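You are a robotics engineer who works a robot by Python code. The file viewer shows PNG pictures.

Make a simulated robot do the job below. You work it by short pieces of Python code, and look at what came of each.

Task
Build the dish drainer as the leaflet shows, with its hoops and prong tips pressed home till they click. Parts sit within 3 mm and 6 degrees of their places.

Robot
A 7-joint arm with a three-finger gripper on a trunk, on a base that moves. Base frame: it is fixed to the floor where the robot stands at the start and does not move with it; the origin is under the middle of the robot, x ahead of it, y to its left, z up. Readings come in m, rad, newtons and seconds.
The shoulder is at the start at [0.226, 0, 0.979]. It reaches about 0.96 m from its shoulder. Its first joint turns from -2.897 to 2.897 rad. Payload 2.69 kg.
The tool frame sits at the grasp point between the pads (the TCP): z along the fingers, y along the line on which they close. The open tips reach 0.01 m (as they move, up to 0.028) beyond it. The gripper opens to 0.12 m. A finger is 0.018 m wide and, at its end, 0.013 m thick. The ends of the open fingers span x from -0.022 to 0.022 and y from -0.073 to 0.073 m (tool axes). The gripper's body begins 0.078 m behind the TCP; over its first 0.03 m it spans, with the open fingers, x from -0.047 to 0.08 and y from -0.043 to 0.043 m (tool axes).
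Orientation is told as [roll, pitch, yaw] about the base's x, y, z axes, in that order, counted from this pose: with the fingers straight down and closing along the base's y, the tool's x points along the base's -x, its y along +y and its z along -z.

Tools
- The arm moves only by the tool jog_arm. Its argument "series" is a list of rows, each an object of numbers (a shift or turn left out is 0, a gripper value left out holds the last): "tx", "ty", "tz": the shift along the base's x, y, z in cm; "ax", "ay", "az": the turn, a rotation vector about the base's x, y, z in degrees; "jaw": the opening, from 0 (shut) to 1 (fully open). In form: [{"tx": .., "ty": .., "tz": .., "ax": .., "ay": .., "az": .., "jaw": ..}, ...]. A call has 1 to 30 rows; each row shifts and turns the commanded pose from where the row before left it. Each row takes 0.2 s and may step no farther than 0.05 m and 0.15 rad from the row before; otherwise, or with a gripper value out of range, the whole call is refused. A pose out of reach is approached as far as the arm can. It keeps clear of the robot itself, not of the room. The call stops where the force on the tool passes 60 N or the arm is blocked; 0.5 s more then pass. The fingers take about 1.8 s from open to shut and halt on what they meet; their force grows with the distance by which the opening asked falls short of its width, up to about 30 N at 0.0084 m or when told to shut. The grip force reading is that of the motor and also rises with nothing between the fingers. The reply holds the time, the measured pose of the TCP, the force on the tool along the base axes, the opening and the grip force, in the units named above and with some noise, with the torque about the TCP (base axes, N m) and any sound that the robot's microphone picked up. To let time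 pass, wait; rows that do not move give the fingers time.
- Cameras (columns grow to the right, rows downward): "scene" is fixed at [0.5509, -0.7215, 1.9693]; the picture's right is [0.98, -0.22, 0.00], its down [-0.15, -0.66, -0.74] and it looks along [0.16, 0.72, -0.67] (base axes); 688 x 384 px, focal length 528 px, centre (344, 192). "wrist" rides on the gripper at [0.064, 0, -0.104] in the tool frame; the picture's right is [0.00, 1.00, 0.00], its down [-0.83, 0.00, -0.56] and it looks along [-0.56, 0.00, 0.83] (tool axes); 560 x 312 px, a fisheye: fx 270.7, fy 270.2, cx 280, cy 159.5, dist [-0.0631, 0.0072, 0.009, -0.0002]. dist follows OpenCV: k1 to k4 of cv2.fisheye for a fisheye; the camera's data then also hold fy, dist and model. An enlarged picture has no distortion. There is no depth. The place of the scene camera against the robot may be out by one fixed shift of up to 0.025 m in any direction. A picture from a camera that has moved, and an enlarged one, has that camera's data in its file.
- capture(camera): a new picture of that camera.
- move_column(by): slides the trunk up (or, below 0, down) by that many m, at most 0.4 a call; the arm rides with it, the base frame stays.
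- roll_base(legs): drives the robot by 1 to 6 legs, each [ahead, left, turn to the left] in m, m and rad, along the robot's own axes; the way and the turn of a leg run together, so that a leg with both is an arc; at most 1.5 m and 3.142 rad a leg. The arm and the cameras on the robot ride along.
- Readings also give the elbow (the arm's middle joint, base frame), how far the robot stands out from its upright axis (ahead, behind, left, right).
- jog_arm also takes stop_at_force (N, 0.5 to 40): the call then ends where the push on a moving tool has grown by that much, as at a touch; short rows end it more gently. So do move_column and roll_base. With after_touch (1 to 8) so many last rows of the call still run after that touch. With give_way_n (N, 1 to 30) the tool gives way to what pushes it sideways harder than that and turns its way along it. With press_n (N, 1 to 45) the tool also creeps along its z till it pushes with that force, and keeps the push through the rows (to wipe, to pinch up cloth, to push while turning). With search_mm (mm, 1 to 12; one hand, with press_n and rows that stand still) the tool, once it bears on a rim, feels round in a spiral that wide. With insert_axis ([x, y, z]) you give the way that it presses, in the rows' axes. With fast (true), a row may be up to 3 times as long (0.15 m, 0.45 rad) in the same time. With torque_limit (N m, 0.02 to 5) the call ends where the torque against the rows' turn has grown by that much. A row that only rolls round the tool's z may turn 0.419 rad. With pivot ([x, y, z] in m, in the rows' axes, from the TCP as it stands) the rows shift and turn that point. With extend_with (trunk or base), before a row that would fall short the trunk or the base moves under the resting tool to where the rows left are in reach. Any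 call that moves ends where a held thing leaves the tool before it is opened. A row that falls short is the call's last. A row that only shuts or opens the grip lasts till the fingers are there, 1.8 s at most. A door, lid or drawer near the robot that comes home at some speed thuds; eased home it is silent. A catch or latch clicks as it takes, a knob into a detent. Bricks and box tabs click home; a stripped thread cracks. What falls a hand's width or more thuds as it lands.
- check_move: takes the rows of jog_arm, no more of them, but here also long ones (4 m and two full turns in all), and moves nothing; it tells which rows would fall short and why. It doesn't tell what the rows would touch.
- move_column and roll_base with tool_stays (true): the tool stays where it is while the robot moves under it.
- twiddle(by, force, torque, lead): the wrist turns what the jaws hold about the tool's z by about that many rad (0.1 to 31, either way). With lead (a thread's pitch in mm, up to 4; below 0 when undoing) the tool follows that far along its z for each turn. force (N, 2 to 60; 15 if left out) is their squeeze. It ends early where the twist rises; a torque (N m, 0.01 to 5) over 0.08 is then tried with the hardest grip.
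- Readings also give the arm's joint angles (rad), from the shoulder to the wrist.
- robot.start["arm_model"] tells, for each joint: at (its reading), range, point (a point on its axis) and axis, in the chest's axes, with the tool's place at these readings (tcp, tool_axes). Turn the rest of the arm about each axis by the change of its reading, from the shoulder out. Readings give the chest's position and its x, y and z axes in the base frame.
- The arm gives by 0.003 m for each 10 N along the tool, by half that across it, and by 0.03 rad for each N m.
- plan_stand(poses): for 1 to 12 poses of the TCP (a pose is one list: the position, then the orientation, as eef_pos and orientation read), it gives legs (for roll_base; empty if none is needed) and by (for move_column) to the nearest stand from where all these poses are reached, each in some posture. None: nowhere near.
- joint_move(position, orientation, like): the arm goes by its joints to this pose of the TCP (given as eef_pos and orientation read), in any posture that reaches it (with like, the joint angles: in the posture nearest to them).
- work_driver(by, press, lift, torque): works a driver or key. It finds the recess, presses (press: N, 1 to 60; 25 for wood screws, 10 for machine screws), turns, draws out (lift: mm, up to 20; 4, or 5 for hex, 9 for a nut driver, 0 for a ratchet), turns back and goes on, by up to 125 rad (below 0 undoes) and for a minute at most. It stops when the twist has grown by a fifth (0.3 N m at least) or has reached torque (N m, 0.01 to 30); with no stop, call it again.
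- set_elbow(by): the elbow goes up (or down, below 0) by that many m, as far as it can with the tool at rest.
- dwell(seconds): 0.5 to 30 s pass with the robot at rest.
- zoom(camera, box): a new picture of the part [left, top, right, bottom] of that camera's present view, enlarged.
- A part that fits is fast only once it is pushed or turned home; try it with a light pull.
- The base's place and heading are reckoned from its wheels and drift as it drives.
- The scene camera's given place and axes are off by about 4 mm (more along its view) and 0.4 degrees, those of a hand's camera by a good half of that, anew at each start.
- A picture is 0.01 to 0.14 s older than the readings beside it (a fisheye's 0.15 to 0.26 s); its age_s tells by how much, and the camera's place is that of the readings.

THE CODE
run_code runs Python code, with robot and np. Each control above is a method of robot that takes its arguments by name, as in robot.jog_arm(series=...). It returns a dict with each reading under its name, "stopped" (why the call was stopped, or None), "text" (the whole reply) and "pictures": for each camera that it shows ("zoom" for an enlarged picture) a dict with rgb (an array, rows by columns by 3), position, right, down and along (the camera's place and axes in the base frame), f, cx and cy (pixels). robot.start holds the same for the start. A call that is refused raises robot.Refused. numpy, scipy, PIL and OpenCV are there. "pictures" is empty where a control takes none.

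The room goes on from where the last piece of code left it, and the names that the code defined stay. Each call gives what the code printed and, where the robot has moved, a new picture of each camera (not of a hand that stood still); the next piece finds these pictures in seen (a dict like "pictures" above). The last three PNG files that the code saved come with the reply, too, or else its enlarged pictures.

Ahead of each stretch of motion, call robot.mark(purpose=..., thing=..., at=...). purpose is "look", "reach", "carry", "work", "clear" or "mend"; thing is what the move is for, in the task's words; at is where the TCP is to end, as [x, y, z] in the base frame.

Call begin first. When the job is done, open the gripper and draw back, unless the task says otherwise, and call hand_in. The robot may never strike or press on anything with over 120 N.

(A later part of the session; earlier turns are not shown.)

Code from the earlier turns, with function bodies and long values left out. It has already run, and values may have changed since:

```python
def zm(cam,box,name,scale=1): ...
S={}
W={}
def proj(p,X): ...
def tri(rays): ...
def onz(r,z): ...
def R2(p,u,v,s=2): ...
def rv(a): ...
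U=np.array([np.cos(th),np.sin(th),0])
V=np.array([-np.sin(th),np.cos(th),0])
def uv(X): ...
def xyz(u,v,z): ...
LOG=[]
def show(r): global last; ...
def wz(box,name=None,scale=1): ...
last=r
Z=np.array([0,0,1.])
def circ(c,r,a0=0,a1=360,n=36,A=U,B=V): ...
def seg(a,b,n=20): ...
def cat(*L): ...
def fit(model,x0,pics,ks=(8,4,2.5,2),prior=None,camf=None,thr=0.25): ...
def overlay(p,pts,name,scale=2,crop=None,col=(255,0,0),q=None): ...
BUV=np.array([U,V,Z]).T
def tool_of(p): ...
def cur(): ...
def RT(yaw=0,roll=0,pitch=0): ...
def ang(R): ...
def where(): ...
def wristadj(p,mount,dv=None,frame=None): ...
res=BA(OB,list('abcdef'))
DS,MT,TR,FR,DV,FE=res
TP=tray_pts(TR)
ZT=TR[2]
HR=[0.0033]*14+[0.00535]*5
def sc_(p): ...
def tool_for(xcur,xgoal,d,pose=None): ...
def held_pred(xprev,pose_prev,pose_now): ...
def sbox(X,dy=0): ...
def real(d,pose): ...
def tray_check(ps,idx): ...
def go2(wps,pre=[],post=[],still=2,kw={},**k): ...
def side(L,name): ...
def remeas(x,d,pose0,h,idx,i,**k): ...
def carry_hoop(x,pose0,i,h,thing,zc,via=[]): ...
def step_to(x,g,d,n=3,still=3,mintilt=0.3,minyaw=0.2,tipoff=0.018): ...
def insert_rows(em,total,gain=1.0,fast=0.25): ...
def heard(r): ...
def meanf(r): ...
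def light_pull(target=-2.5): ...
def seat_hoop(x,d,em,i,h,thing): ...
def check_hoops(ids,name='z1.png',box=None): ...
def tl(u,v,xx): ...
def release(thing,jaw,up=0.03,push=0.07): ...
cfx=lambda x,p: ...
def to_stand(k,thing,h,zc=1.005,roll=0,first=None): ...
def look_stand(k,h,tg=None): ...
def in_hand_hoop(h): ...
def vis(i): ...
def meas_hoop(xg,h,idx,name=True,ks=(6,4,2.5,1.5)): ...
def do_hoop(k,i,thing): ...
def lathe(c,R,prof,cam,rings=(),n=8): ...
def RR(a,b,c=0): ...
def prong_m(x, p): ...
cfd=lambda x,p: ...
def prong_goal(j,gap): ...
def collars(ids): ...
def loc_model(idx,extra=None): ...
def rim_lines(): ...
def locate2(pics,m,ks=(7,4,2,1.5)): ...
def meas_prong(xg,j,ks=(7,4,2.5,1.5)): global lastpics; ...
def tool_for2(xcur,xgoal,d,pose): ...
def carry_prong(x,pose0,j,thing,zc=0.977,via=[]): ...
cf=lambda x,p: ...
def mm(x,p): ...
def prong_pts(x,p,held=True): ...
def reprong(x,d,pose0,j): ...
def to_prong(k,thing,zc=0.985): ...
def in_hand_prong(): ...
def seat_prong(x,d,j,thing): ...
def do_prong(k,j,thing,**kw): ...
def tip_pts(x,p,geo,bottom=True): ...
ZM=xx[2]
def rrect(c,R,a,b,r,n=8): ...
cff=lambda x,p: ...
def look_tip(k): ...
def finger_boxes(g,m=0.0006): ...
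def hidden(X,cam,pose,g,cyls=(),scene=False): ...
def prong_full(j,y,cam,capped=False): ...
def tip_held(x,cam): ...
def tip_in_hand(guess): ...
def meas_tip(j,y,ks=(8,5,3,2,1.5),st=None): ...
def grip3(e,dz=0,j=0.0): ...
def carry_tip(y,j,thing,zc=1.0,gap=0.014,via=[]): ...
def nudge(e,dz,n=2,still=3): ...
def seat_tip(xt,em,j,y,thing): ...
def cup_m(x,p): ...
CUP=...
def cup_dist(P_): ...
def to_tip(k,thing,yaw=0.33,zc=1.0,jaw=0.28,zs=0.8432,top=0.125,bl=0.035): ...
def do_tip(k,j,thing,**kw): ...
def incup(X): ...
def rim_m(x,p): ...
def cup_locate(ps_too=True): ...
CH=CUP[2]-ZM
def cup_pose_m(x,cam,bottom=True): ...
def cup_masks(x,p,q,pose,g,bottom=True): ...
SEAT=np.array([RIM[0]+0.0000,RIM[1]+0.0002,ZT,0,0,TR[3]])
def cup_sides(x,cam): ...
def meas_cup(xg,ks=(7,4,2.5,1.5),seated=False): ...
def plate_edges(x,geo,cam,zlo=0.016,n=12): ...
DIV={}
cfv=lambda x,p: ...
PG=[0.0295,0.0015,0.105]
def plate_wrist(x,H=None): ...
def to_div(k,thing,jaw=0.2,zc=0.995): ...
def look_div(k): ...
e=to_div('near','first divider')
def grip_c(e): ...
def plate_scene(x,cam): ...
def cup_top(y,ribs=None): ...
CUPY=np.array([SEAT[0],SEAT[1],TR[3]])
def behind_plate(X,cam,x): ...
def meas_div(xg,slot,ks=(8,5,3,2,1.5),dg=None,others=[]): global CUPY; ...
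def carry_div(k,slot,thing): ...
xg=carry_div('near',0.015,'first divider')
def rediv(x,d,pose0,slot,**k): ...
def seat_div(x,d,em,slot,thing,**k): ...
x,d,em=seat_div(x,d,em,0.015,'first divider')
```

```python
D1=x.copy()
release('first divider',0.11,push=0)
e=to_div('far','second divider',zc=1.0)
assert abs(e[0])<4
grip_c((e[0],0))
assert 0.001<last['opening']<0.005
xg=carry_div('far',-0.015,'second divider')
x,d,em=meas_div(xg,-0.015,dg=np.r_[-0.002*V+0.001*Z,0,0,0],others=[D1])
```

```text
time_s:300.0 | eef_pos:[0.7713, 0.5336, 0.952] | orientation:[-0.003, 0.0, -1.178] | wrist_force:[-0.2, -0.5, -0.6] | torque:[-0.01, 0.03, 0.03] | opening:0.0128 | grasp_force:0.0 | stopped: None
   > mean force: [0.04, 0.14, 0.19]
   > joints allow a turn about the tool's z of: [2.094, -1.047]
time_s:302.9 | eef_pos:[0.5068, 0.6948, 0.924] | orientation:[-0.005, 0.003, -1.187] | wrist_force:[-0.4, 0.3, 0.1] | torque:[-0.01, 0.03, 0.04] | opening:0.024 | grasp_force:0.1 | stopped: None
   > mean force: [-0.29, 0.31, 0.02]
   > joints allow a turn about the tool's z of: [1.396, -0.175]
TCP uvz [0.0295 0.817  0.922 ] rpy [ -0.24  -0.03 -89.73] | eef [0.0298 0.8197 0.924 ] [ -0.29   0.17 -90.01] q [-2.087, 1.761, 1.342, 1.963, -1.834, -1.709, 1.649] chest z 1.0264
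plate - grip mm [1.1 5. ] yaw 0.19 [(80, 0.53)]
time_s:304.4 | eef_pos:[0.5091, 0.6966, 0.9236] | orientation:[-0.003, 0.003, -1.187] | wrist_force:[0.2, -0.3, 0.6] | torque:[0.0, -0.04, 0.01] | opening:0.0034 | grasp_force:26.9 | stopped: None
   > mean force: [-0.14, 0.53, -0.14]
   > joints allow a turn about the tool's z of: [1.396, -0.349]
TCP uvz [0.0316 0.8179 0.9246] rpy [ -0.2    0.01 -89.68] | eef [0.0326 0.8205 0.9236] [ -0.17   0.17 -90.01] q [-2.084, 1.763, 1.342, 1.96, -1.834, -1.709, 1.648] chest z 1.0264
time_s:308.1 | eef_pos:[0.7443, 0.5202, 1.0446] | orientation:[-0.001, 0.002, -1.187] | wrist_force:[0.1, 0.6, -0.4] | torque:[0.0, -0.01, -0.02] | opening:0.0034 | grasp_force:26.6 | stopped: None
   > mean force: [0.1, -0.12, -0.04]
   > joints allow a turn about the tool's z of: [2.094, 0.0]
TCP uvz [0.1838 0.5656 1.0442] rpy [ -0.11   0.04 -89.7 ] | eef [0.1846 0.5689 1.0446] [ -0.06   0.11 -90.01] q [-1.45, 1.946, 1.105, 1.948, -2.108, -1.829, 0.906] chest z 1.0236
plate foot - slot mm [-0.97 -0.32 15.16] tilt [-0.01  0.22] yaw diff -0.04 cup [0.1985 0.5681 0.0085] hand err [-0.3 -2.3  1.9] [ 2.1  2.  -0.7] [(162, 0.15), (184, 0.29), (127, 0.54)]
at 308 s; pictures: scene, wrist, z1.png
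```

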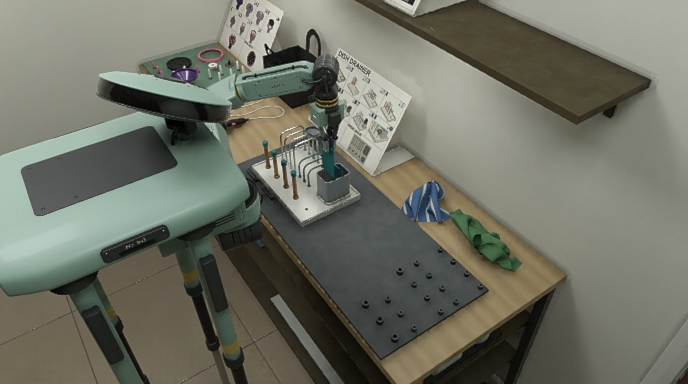

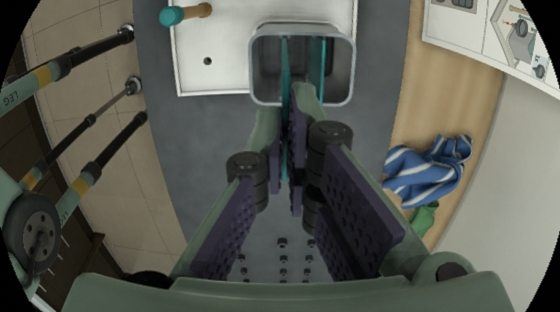

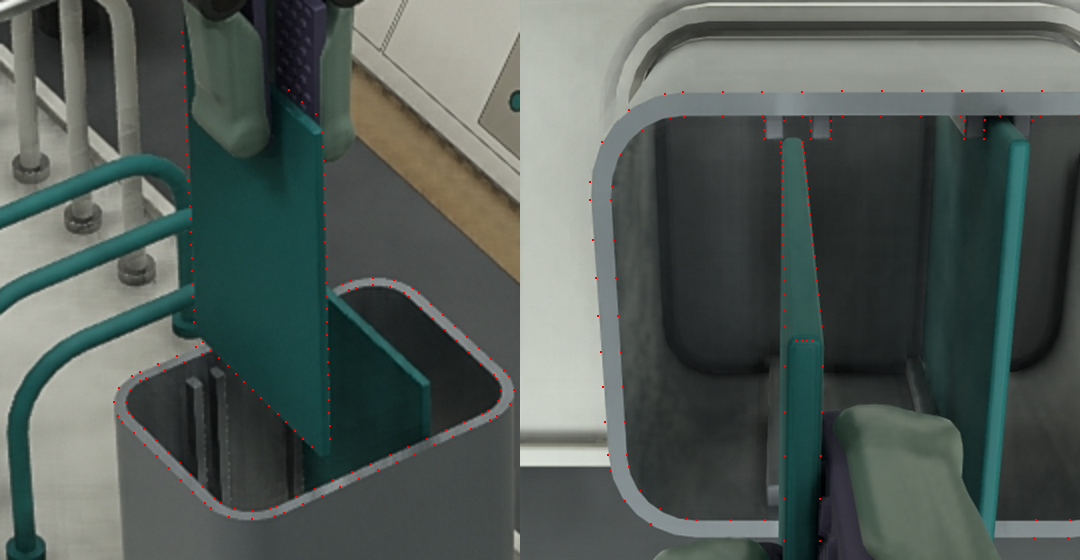

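```python
x,d,em=seat_div(x,d,em,-0.015,'second divider',others=[D1])
```

```text
time_s:309.7 | eef_pos:[0.7428, 0.5205, 1.0329] | orientation:[-0.001, 0.002, -1.187] | wrist_force:[0.3, -0.2, 0.2] | torque:[0.01, 0.03, -0.02] | opening:0.0034 | grasp_force:26.8 | stopped: None
   > mean force: [-0.12, -0.16, -0.16]
   > joints allow a turn about the tool's z of: [2.094, -0.175]
plate foot - slot mm [-0.18  0.91  2.13] tilt [0.08 0.38] yaw diff -0.1 cup [0.1985 0.5681 0.0086] hand err [-0.5 -1.9  0.9] [ 3.2  3.8 -1.1] [(160, 0.15), (170, 0.32), (113, 0.44)]
time_s:311.3 | eef_pos:[0.7444, 0.5209, 1.0305] | orientation:[-0.001, 0.002, -1.187] | wrist_force:[-0.3, -0.2, 0.8] | torque:[0.04, 0.04, 0.01] | opening:0.0034 | grasp_force:26.9 | stopped: stopped in row 5: the force on the tool changed by as much as was asked; the commanded pose now lies on the row's line, as far along as the tool got
   > joints allow a turn about the tool's z of: [2.094, -0.175]
   > stopped in row 5: the force on the tool changed by as much as was asked; the commanded pose now lies on the row's line, as far along as the tool got
went down mm 1.5
plate foot - slot mm [0.54 0.45 0.45] tilt [0.11 0.35] yaw diff -0.25 cup [0.1984 0.5681 0.0085] hand err [-0.4 -1.3  0.7] [ 3.2  4.3 -1.6] [(160, 0.12), (174, 0.33), (117, 0.58)]
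at 311 s; pictures: scene, wrist, z1.png
```

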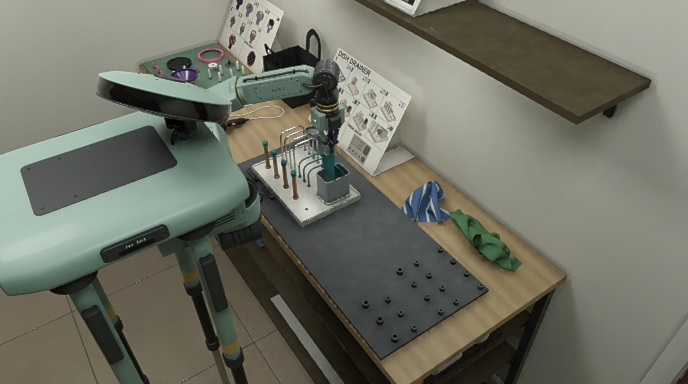

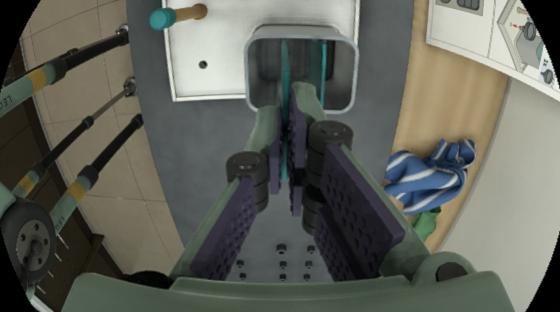

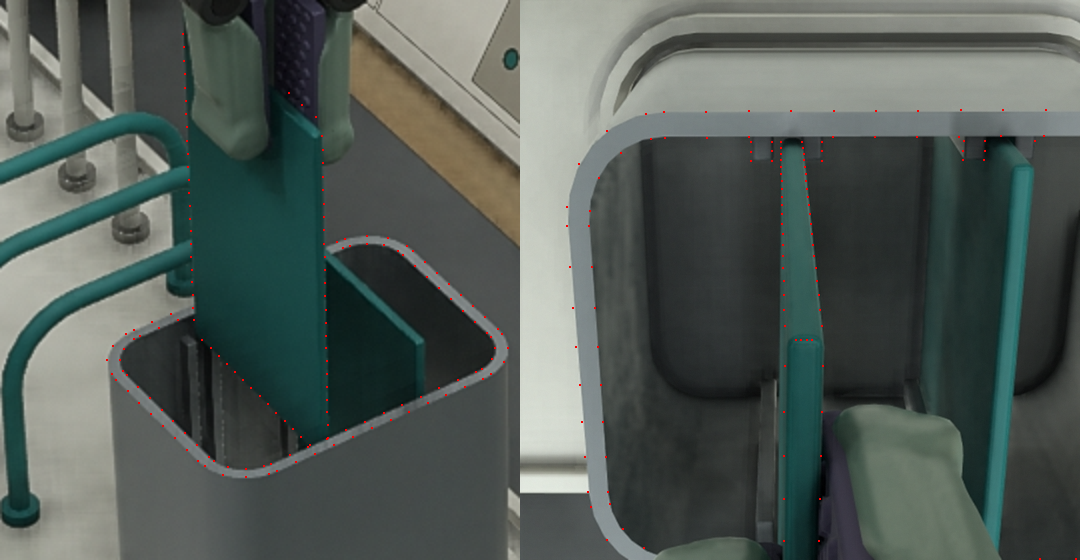

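```python
pose0=cur();d1=(-0.8*U-0.2*V)/10
rows=[dict(tx=float(d1[0]),ty=float(d1[1]))]+[dict(tz=-0.1)]*4+[dict(tz=-0.5)]*14+[dict(tz=-0.15)]*10
r=show(robot.jog_arm(series=rows,stop_at_force=4));print('went down mm',((pose0[0]-cur()[0])[2]*1000).round(1))
x,d,em=rediv(x,d,pose0,-0.015,others=[D1])
```

```text
time_s:316.8 | eef_pos:[0.7448, 0.5212, 0.9493] | orientation:[-0.001, 0.002, -1.187] | wrist_force:[-0.5, -0.1, 1.1] | torque:[-0.04, -0.02, 0.02] | opening:0.0034 | grasp_force:26.6 | stopped: stopped in row 25: the force on the tool changed by as much as was asked; the commanded pose now lies on the row's line, as far along as the tool got
   > joints allow a turn about the tool's z of: [2.094, -0.873]
   > stopped in row 25: the force on the tool changed by as much as was asked; the commanded pose now lies on the row's line, as far along as the tool got
went down mm 80.4
plate foot - slot mm [  0.23  -0.64 -80.13] tilt [-0.59  0.27] yaw diff 0.37 cup [ 0.1987  0.5682 -0.0004] hand err [-0.  -2.4  1.3] [ 3.8  4.8 -0.8] [(102, 0.12), (107, 0.43), (51, 0.3)]
at 317 s; pictures: scene, wrist, z1.png
```

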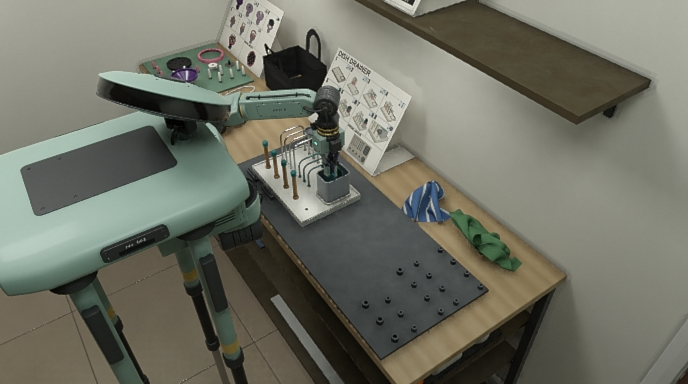

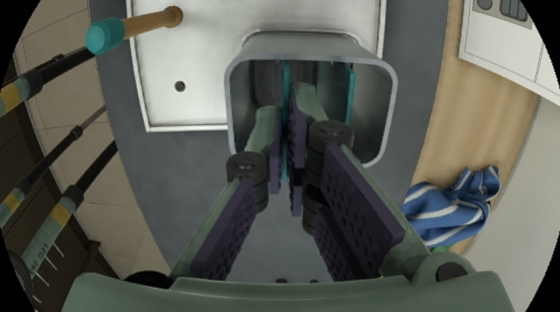

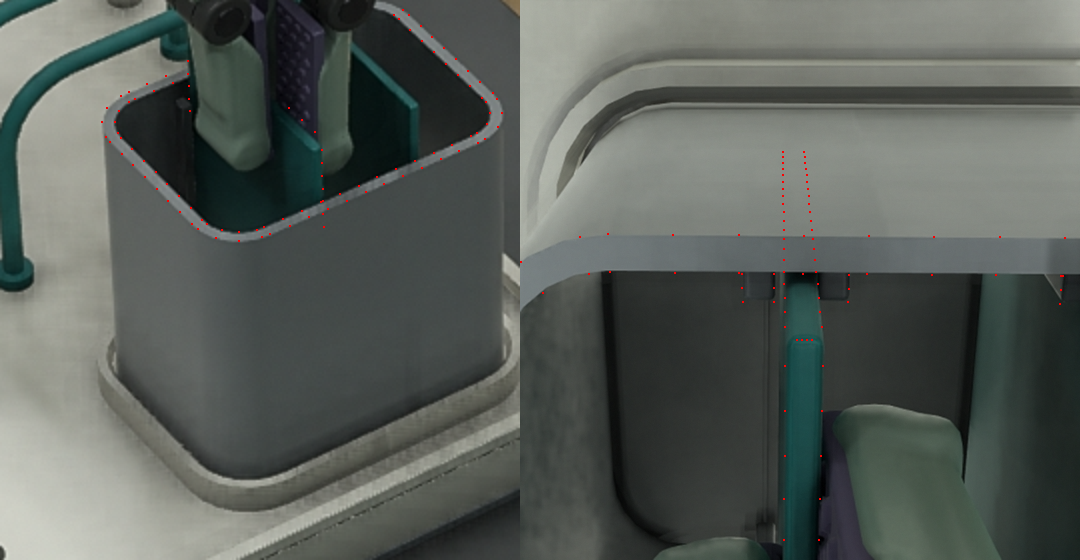

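```python
c=uv(tri([R2(sc_(S['trayA']),927,68),R2(cff(0,W['f2']),619,1001)])[0]);print(c)
def dish_m(x,geo,cam,low=True):
    ro,ri,hw=geo;c=xyz(*x[:3]);R=RR(x[3],x[4]);v_=R.T@(cam-c);a0=np.degrees(np.arctan2(v_[1],v_[0]))
    return cat(circ(c,ro,0,360,60,R[:,0],R[:,1]),circ(c,ri,0,360,60,R[:,0],R[:,1]),circ(c-R[:,2]*hw,ro,a0-60,a0+60,20,R[:,0],R[:,1]))
m=lambda x,p: dish_m(x[:5],x[5:8],np.array(p['position']))
DISH,rr=fit(m,np.r_[c,0,0,0.0275,0.0245,0.014],[S['trayA'],W['f2']],ks=(3,2,1.5,1.2),camf=cff,prior=np.r_[[0.005]*3,0.03,0.03,0.003,0.003,0.004],thr=0.15);print(DISH,rr)
q=sc_(S['trayA']);A=overlay(S['trayA'],m(DISH,q)[0],None,4.5,(405,0,525,120),q=q)
q=cff(0,W['f2']);B=overlay(W['f2'],m(DISH,q)[0],None,4,(240,430,375,560),q=q);side([A,B],'z1.png')
print('stand foot',uv(onz(R2(sc_(S['trayA']),935,198),ZM)))
```

```text
[0.3042 0.8759 0.8612]
[ 0.3036  0.875   0.8618  0.0091 -0.0417  0.0265  0.0265  0.0149] [(140, 0.32), (140, 0.4)]
stand foot [0.3064 0.8781 0.811 ]
at 317 s; pictures: z1.png
```

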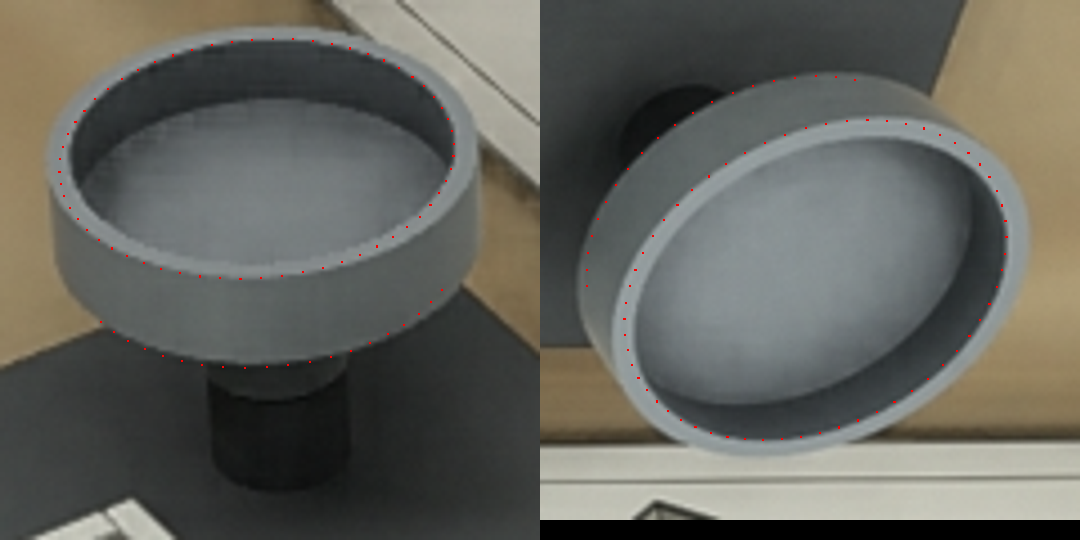

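```python
m=lambda x,p: dish_m(x[:5],[x[5],x[5]-0.003,x[6]],np.array(p['position']))
best=None
for z0 in (0.861,0.862,0.863):
    c=(uv(onz(R2(sc_(S['trayA']),927.5,68),z0))+uv(onz(R2(cff(0,W['f2']),620,1001),z0)))/2
    xx,rr=fit(m,np.r_[c,0,0,0.029,0.015],[S['trayA'],W['f2']],ks=(2,1.5,1.2),camf=cff,prior=np.r_[[0.005]*3,0.01,0.01,0.003,0.004],thr=0.15);print(xx,rr)
    if best is None or rr[0][1]+rr[1][1]<best[0]: best=(rr[0][1]+rr[1][1],xx)
DISH=best[1]
q=sc_(S['trayA']);A=overlay(S['trayA'],m(DISH,q)[0],None,4.5,(405,0,525,120),q=q)
q=cff(0,W['f2']);B=overlay(W['f2'],m(DISH,q)[0],None,4,(240,430,375,560),q=q);side([A,B],'z1.png')
```

```text
[ 0.305   0.876   0.8619  0.0022 -0.0005  0.0289  0.0141] [(140, 0.12), (140, 0.1)]
[ 0.305   0.876   0.8619  0.0022 -0.0005  0.0289  0.0141] [(140, 0.12), (140, 0.1)]
[ 0.305   0.876   0.8619  0.0022 -0.0005  0.0289  0.0141] [(140, 0.12), (140, 0.1)]
at 317 s; pictures: z1.png
```

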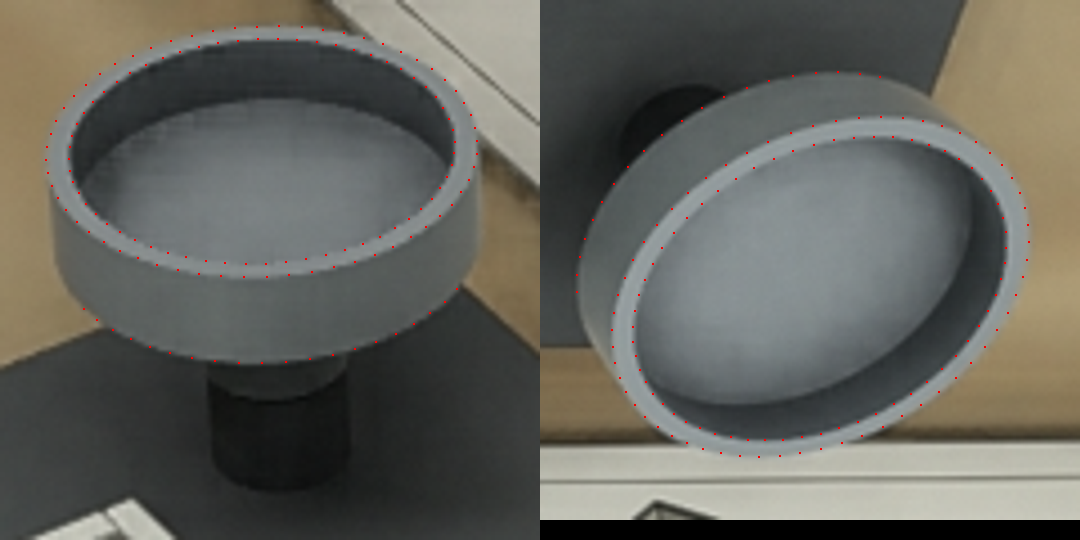

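```python
release('second divider',0.11,push=0)
t,R=cur();a=uv(t);Rg=RT(0.33);tg=xyz(DISH[0],DISH[1],0.8715)
robot.mark(purpose='reach',thing='dish',at=tg.tolist())
go2([(xyz(a[0],a[1],1.002),None),(np.r_[tg[:2],0.998],Rg),(tg,Rg)],blend=[0.015,0.02],acc=0.014,jaw=0.6,jaw_span=(0.2,1))
DG=[0.0289,0.0259,0.0141]
def look_dish(xg):
    pw=wz([180,20,390,210]);q=wristadj(pw,MT);pose=tool_of(pw);t,R=pose;cam=np.array(q['position'])
    ok=~hidden(dish_m(xg,DG,cam)[0],cam,pose,last['opening'])
    m=lambda y,p: tuple(a_[ok] for a_ in dish_m([y[0],y[1],y[2],0,0],DG,cam))
    y,rr=fit(m,xg[:3],[pw],ks=(6,4,3,2),camf=lambda x,p:q,thr=0.15,prior=np.array([0.005,0.005,0.002]))
    ps=robot.zoom(camera='scene',box=sbox(xyz(*xg[:3])))['pictures']['zoom']
    side([overlay(pw,m(y,q)[0],None,1.0,q=q),overlay(ps,None,None,1.5,(194,0,494,374))],'z1.png')
    e=(y-uv(t))*1000;print('dish - TCP mm',e.round(1),rr);return y,e
y,e=look_dish(DISH[:5])
```

```text
time_s:317.4 | eef_pos:[0.7448, 0.5212, 0.9493] | orientation:[-0.002, 0.0, -1.182] | wrist_force:[0.0, 0.8, 0.5] | torque:[0.02, 0.01, -0.01] | opening:0.0129 | grasp_force:0.1 | stopped: None
   > mean force: [-0.3, 0.1, 0.05]
   > joints allow a turn about the tool's z of: [2.094, -0.873]
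time_s:321.9 | eef_pos:[0.7403, 0.8509, 0.8719] | orientation:[0.002, -0.003, 0.388] | wrist_force:[-0.3, -0.2, -0.2] | torque:[-0.03, 0.02, 0.0] | opening:0.0726 | grasp_force:0.1 | stopped: None
   > mean force: [-0.35, 0.11, -0.21]
   > joints allow a turn about the tool's z of: [2.793, -3.316]
TCP uvz [0.3056 0.8756 0.8711] rpy [ 0.11 -0.15  0.59] | eef [0.3048 0.877  0.8719] [ 0.11 -0.17  0.23] q [-1.274, 1.745, 1.623, 1.044, -1.745, -1.613, 0.222] chest z 1.0251
dish - TCP mm [ 0.   1.  -9.7] [(140, 0.09)]
at 322 s; pictures: scene, wrist, z1.png
```

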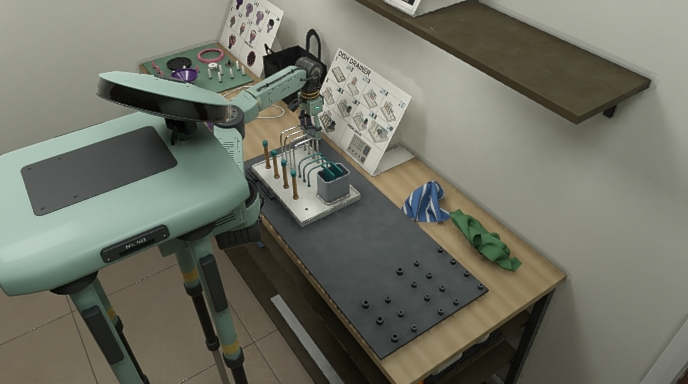

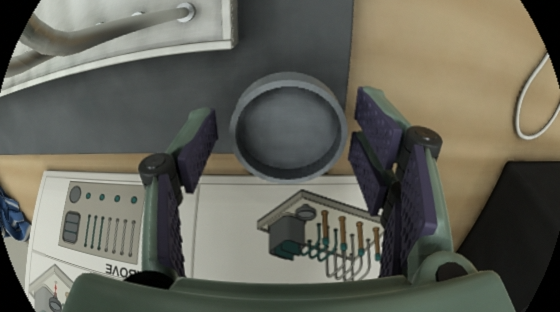

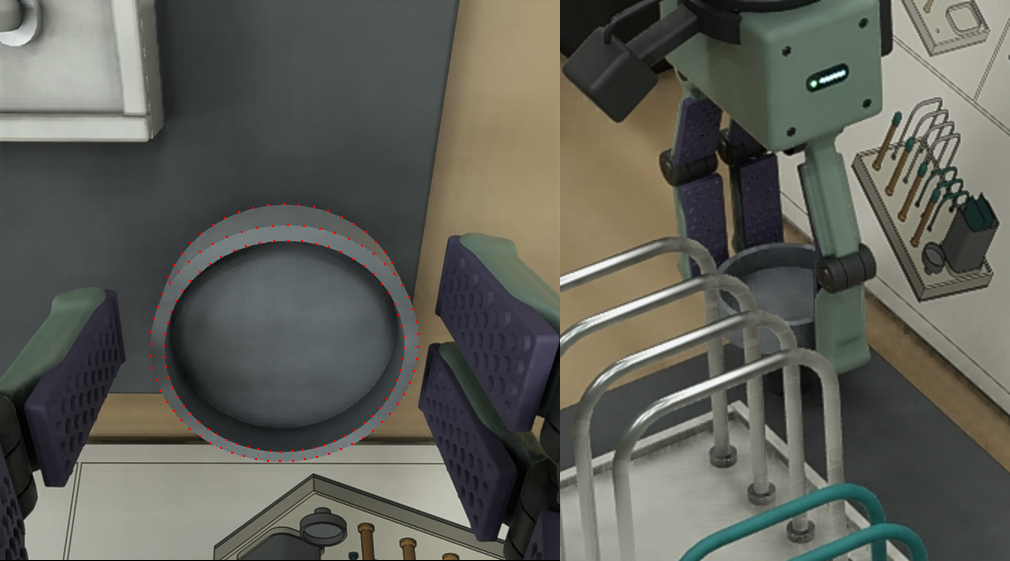

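```python
grip_c(e[:2])
assert 0.054<last['opening']<0.06
y,e=look_dish(np.r_[y,0,0]);pose0=cur();x=np.r_[y,0,0,0]
h18=uv(TP[18]);DL=0.050
g=np.array([h18[0],h18[1],ZT+DL+0.011,0,0,np.radians(47.5)])
t1,R1=tool_for(x,g,np.zeros(6),pose0);a=uv(pose0[0])
robot.mark(purpose='carry',thing='dish',at=(t1-Z*0.026).tolist())
go2([(xyz(a[0],a[1],1.028),None),(np.r_[t1[:2],1.028],R1),(t1,R1)],blend=[0.018,0.02],vmax=0.04,acc=0.012,still=3)
def meas_dish(xg,ks=(7,4,2.5,1.5),dg=None,pin=True):
    pw=wz([150,0,440,250]);ps=robot.zoom(camera='scene',box=sbox(xyz(*xg[:3])-Z*0.02))['pictures']['zoom'];pose=tool_of(pw)
    cf=lambda y,p: sc_(p) if p['f']>3000 else wristadj(p,MT,y[5:11])
    y=np.r_[xg[:5],np.zeros(6) if dg is None else dg,DL];OK={}
    def raw(y,p):
        cam=np.array(p['position']);A=dish_m(y[:5],DG,cam)
        if p['f']>3000:
            R=RR(y[3],y[4]);b=xyz(*y[:3])-R[:,2]*y[11]
            return A,lathe(b,R,[(0.0015,0.005,0.0049,4)],cam,[(0,0.0043,'near')])
        return A,cat(prong_full(17,[0,0,0,0],cam,True),cup_top(CUPY),circ(TP[18],HR[18],n=24))
    def masks(y):
        for p in (pw,ps):
            q=cf(y,p);cam=np.array(q['position']);A,B=raw(y,q);s3=p['f']>3000;rp=real(y[5:11],pose)
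            ob=~hidden(B[0],cam,rp,0.058,[(xyz(*y[:3])-Z*0.0141,0.0295,0.0141)],s3)
            if s3 and not pin: ob[:]=False
            OK[s3]=np.r_[~hidden(A[0],cam,rp,0.059,(),s3),ob]
    def m(y,p):
        X,T=cat(*raw(y,p));k=OK[p['f']>3000];return X[k],T[k]
    pri=np.r_[[0.005]*3,[0.02]*2,[0.002]*3,[0.002]*3,0.002]
    masks(y);y,rr=fit(m,y,[ps,pw],ks=ks[:2],camf=cf,prior=pri,thr=0.15)
    masks(y);y,rr=fit(m,y,[ps,pw],ks=ks[2:],camf=cf,prior=pri,thr=0.15)
    em=BUV.T@(xyz(*y[:3])-RR(y[3],y[4])[:,2]*y[11]-TP[18])*1000
    print('pin - hole mm',em.round(2),'tilt',np.degrees(y[3:5]).round(2),'len',y[11].round(4),'hand err',(BUV.T@y[5:8]*1000).round(1),(BUV.T@y[8:11]*1000).round(1),rr)
    q=cf(y,ps);c=proj(q,xyz(*y[:3])-Z*0.02);A=overlay(ps,np.r_[m(y,q)[0],circ(TP[18],HR[18],n=16)[0]],None,3.2,(c[0]-90,c[1]-90,c[0]+90,c[1]+90),q=q)
    q=cf(y,pw);side([A,overlay(pw,m(y,q)[0],None,1,q=q)],'z1.png');return np.r_[y[:5],0],y[5:11],em
xg=held_pred(x,pose0,cur());xg[3:]=0
x,d,em=meas_dish(xg)
```

```text
time_s:323.4 | eef_pos:[0.7401, 0.8512, 0.8721] | orientation:[0.003, -0.003, 0.388] | wrist_force:[-0.2, -0.6, 0.6] | torque:[0.02, 0.03, 0.0] | opening:0.0573 | grasp_force:29.0 | stopped: None
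   > mean force: [0.19, 0.28, 0.01]
   > joints allow a turn about the tool's z of: [2.793, -3.316]
TCP uvz [0.3055 0.8769 0.8727] rpy [ 0.11 -0.13  0.51] | eef [0.3047 0.8773 0.8721] [ 0.17 -0.17  0.23] q [-1.274, 1.744, 1.621, 1.038, -1.744, -1.613, 0.225] chest z 1.0251
dish - TCP mm [-0.4 -0.3 -9.9] [(132, 0.21)]
time_s:328.1 | eef_pos:[0.661, 0.4752, 0.9041] | orientation:[0.006, 0.0, 1.214] | wrist_force:[0.4, 0.0, -0.7] | torque:[0.01, 0.0, -0.03] | opening:0.0573 | grasp_force:28.4 | stopped: None
   > mean force: [0.38, 0.05, -0.43]
   > joints allow a turn about the tool's z of: [4.712, -0.524]
TCP uvz [0.0907 0.5582 0.9035] rpy [ 0.29  0.01 47.72] | eef [0.0905 0.5583 0.9041] [ 0.34  0.   47.56] q [-1.726, 1.843, 1.276, 2.428, -1.97, -1.557, -1.573] chest z 1.0254
pin - hole mm [-1.18  0.34  8.66] tilt [0.73 0.48] len 0.0499 hand err [ 0.1  0.7 -1. ] [-0.  -0.1 -0.9] [(132, 0.13), (144, 0.08)]
at 328 s; pictures: scene, wrist, z1.png
```

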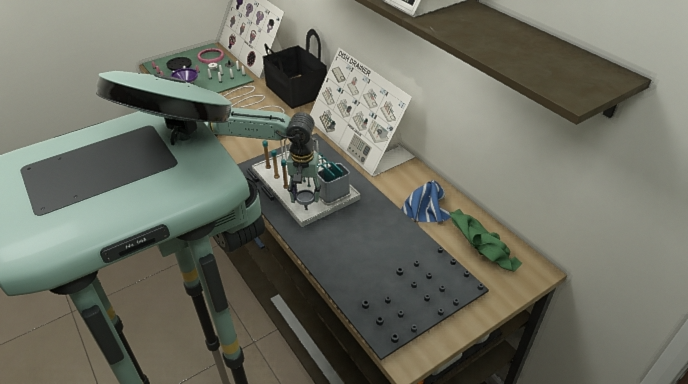

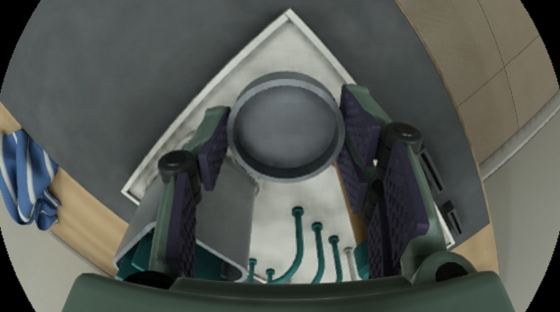

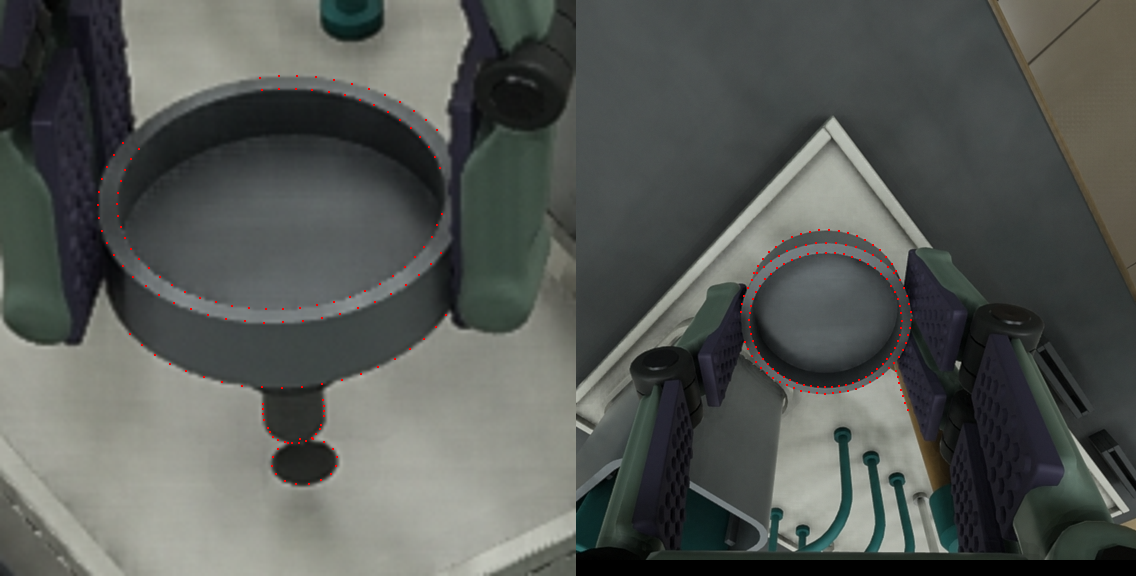

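```python
def tray_edge(x,tr,which='all',inset=(0,)):
    R=RR(0,0,tr[3]);o=xyz(tr[0],tr[1],tr[2]+x[4]);L=[]
    for i_ in inset:
        u0,u1,v0,v1=x[0]+i_,x[1]-i_,x[2]+i_,x[3]-i_
        P_=lambda a,b:o+R@[a,b,0]
        if which=='all': L+=[seg(P_(u0,v0+0.01),P_(u0,v0+0.16),16),seg(P_(u1,v0+0.01),P_(u1,v1-0.01),24),seg(P_(u0+0.01,v0),P_(u1-0.01,v0),24),seg(P_(u0+0.04,v1),P_(u1-0.01,v1),20)]
        else: L+=[seg(P_(u0,v0+0.006),P_(u0,v0+0.09),30),seg(P_(u0+0.006,v0),P_(u0+0.09,v0),30)]
    return cat(*L)
TR0=res[2]
c1=uv(tri([R2(sc_(S['trayB']),626,645),R2(cff(0,W['f1']),62,96)])[0]);c2=uv(tri([R2(sc_(S['trayA']),868,223),R2(cff(0,W['f1']),822,653)])[0]);print(c1,c2)
a1=rv([0,0,-TR0[3]])@(c1-TR0[:3]);a2=rv([0,0,-TR0[3]])@(c2-TR0[:3]);print(a1,a2)
TE,rr=fit(lambda x,p:tray_edge(x,TR0,inset=(0,0.004)),[a1[0],a2[0],a1[1],a2[1],(a1[2]+a2[2])/2],[S['trayA'],S['trayB'],W['f1']],ks=(2,1.5,1.2),camf=cff,thr=0.15,prior=np.ones(5)*0.002);print(TE,rr)
def meas_dish(xg,ks=(7,4,2.5,1.5),dg=None,pin=True):
    pw=wz([160,0,410,240]);ps=robot.zoom(camera='scene',box=sbox(xyz(*xg[:3])-Z*0.02))['pictures']['zoom'];pose=tool_of(pw)
    cf=lambda y,p: sc_(p) if p['f']>3000 else wristadj(p,MT,y[5:11])
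    y=np.r_[xg[:5],np.zeros(6) if dg is None else dg,DL];OK={}
    def raw(y,p):
        cam=np.array(p['position']);A=dish_m(y[:5],DG,cam)
        if p['f']>3000:
            R=RR(y[3],y[4]);b=xyz(*y[:3])-R[:,2]*y[11]
            return A,lathe(b,R,[(0.0015,0.005,0.0049,4)],cam,[(0,0.0043,'near')])
        return A,cat(tray_edge(TE,TR,'corner',(0,0.004)),*[lathe(TP[i],BUV,[(0.008,0.035,0.003,8)],cam,[(0.0002,0.0055,'near')]) for i in (5,6)])
    def masks(y):
        for p in (pw,ps):
            q=cf(y,p);cam=np.array(q['position']);A,B=raw(y,q);s3=p['f']>3000;rp=real(y[5:11],pose)
            ob=~hidden(B[0],cam,rp,0.058,[(xyz(*y[:3])-Z*0.0141,0.0295,0.0141)],s3)
            if s3 and not pin: ob[:]=False
            OK[s3]=np.r_[~hidden(A[0],cam,rp,0.059,(),s3),ob]
    def m(y,p):
        X,T=cat(*raw(y,p));k=OK[p['f']>3000];return X[k],T[k]
    pri=np.r_[[0.005]*3,[0.02]*2,[0.002]*3,[0.002]*3,0.001]
    masks(y);y,rr=fit(m,y,[ps,pw],ks=ks[:2],camf=cf,prior=pri,thr=0.15)
    masks(y);y,rr=fit(m,y,[ps,pw],ks=ks[2:],camf=cf,prior=pri,thr=0.15)
    em=BUV.T@(xyz(*y[:3])-RR(y[3],y[4])[:,2]*y[11]-TP[18])*1000
    print('pin - hole mm',em.round(2),'tilt',np.degrees(y[3:5]).round(2),'len',y[11].round(4),'hand err',(BUV.T@y[5:8]*1000).round(1),(BUV.T@y[8:11]*1000).round(1),rr)
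    q=cf(y,ps);c=proj(q,xyz(*y[:3])-Z*0.02);A=overlay(ps,np.r_[m(y,q)[0],circ(TP[18],HR[18],n=16)[0]],None,3.2,(c[0]-90,c[1]-90,c[0]+90,c[1]+90),q=q)
    q=cf(y,pw);side([A,overlay(pw,m(y,q)[0],None,1.1,q=q)],'z1.png');return np.r_[y[:5],0],y[5:11],em
x,d,em=meas_dish(x,ks=(3,2.5,2,1.5),dg=d)
```

```text
[0.0486 0.5158 0.8383] [0.2661 0.8481 0.8369]
[-0.1062 -0.3046  0.0046] [0.1133 0.0264 0.0032]
[-0.1068  0.1129 -0.3048  0.025   0.0045] [(79, 0.81), (103, 0.24), (165, 0.31)]
pin - hole mm [-1.47 -0.27  9.24] tilt [0.69 0.51] len 0.0499 hand err [-0.1  0.2 -0.5] [-1.1 -2.   0.7] [(132, 0.15), (237, 0.15)]
at 328 s; pictures: z1.png
```

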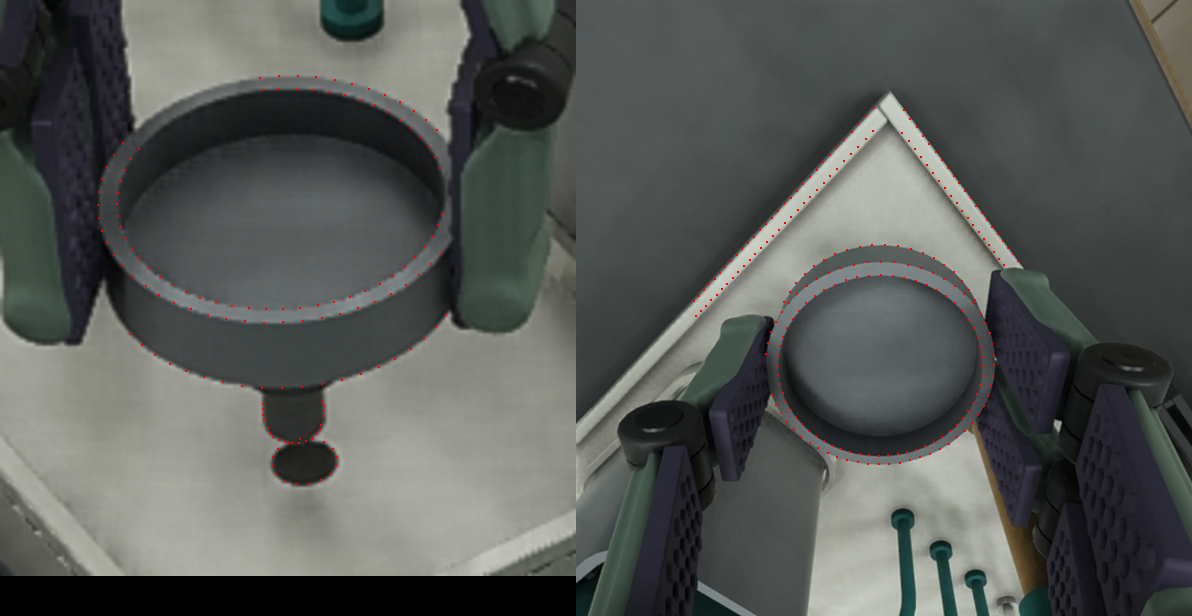

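```python
def redish(x,d,pose0,**k): return meas_dish(held_pred(x,real(d,pose0),real(d,cur())),ks=(5,3,2,1.5),dg=d,**k)
pose0=cur();nudge(em,3.2-em[2],n=2)
x,d,em=redish(x,d,pose0)
if np.hypot(*em[:2])<1.8:
    robot.mark(purpose='work',thing='dish',at=(cur()[0]-Z*(em[2]+15)/1000).tolist())
    pose0=cur()
    r=show(robot.jog_arm(series=insert_rows(em,em[2]+15+6,gain=0.8),stop_at_force=6))
    x,d,em=redish(x,d,pose0,pin=(pose0[0]-cur()[0])[2]<0.006)
```

```text
time_s:329.2 | eef_pos:[0.6621, 0.4783, 0.8976] | orientation:[0.006, 0.001, 1.214] | wrist_force:[1.0, -0.3, -0.6] | torque:[0.0, 0.01, 0.01] | opening:0.0573 | grasp_force:28.5 | stopped: None
   > mean force: [-0.15, 0.23, -0.49]
   > joints allow a turn about the tool's z of: [4.712, -0.698]
pin - hole mm [0.33 0.66 2.72] tilt [0.64 0.54] len 0.0505 hand err [-0.1 -0.3  0.2] [-1.7 -2.3  1. ] [(130, 0.15), (237, 0.12)]
time_s:333.3 | eef_pos:[0.662, 0.4761, 0.877] | orientation:[0.006, 0.0, 1.214] | wrist_force:[-0.1, 0.0, 0.8] | torque:[0.03, -0.02, -0.02] | opening:0.0573 | grasp_force:29.1 | stopped: stopped in row 18: the force on the tool changed by as much as was asked; the commanded pose now lies on the row's line, as far along as the tool got
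   > joints allow a turn about the tool's z of: [4.712, -0.873]
   > stopped in row 18: the force on the tool changed by as much as was asked; the commanded pose now lies on the row's line, as far along as the tool got
pin - hole mm [ -0.12  -0.26 -16.22] tilt [0.51 0.4 ] len 0.05 hand err [-0.3 -0.4 -1. ] [-2.3 -3.7  0.6] [(110, 0.13), (230, 0.16)]
at 333 s; pictures: scene, wrist, z1.png
```

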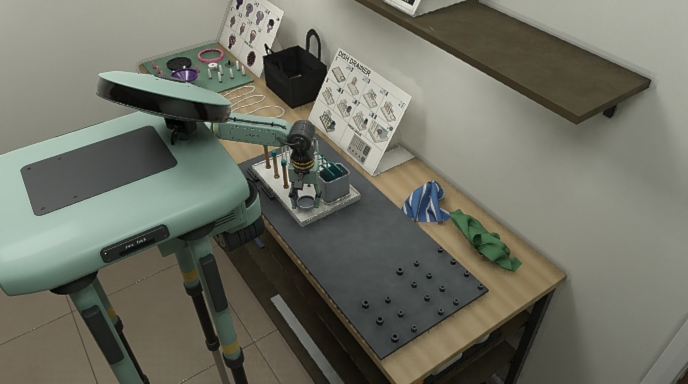

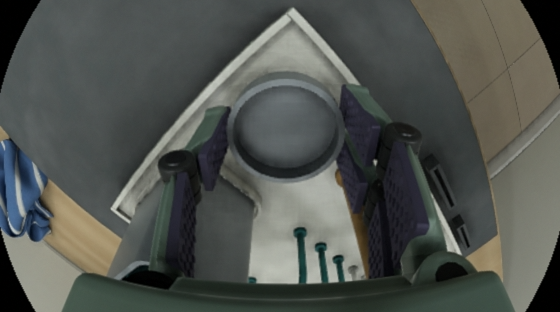

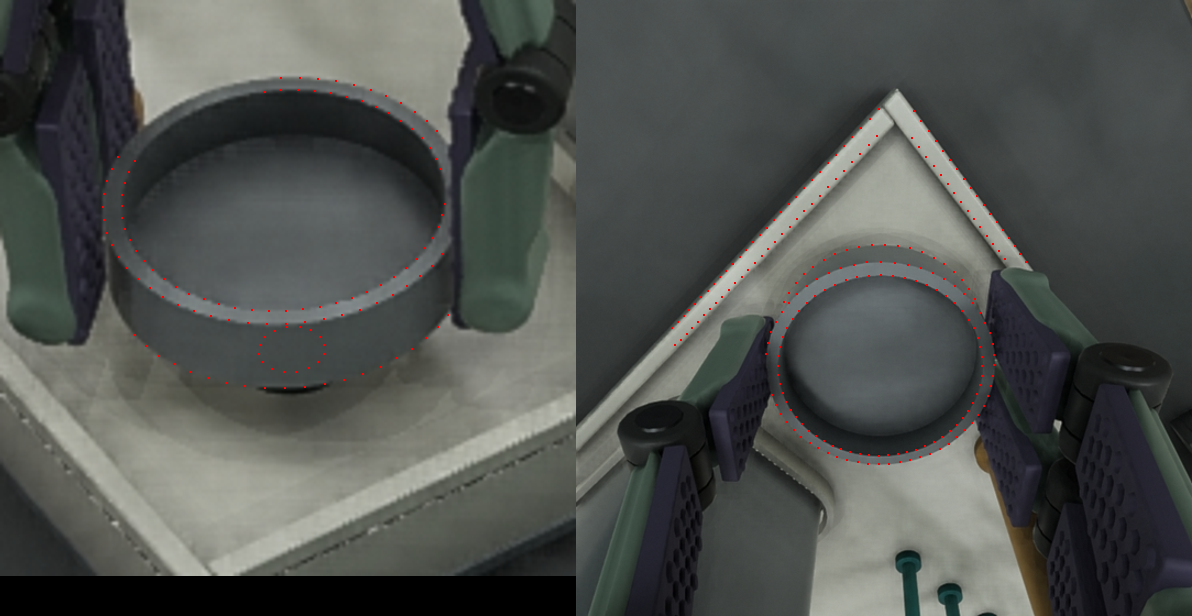

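```python
t,R=cur();a=uv(t);end=xyz(-0.01,0.68,1.06)
robot.mark(purpose='clear',thing='dish',at=end.tolist())
r=show(robot.jog_arm(series=[{'jaw':0.56}]))
go2([(xyz(a[0],a[1],1.04),None),(end,RT(10))],blend=[0.04],vmax=0.035,acc=0.012,jaw=1.0,jaw_span=(0.6,1))
F1=zm('scene',[235,118,385,228],'z1.png',2)
F2=wz([150,70,420,260],'z2.png',2)
print([(r_['time_s'],heard(r_)) for r_ in LOG if heard(r_)])
```

```text
time_s:334.1 | eef_pos:[0.662, 0.4761, 0.8769] | orientation:[0.006, 0.0, 1.214] | wrist_force:[0.3, -0.2, 0.0] | torque:[0.01, 0.01, 0.0] | opening:0.0674 | grasp_force:0.1 | stopped: None
   > mean force: [0.1, 0.06, 0.1]
   > joints allow a turn about the tool's z of: [4.712, -0.873]
time_s:337.0 | eef_pos:[0.5215, 0.553, 1.0576] | orientation:[-0.005, 0.001, 0.562] | wrist_force:[0.4, -0.2, 0.3] | torque:[0.01, 0.01, -0.01] | opening:0.1199 | grasp_force:0.0 | stopped: None
   > mean force: [-0.16, 0.26, 0.29]
   > joints allow a turn about the tool's z of: [3.491, 0.0]
TCP uvz [-0.0106  0.6811  1.0574] rpy [-0.38  0.04 10.48] | eef [-0.0096  0.6827  1.0576] [-0.29  0.06 10.2 ] q [-2.068, 1.761, 0.85, 2.162, -2.189, -2.016, -0.494] chest z 1.0289
[(37.2, ['heard: snap']), (39.4, ['heard: pop']), (43.2, ['heard: snap']), (60.6, ['heard: snap']), (79.7, ['heard: snap']), (81.1, ['heard: pop']), (96.7, ['heard: snap']), (104.0, ['heard: snap']), (119.1, ['heard: snap']), (133.7, ['heard: snap']), (149.1, ['heard: snap']), (227.3, ['heard: snap']), (241.6, ['heard: snap']), (257.6, ['heard: snap']), (271.5, ['heard: snap'])]
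at 337 s; pictures: scene, wrist, z1.png, z2.png
```

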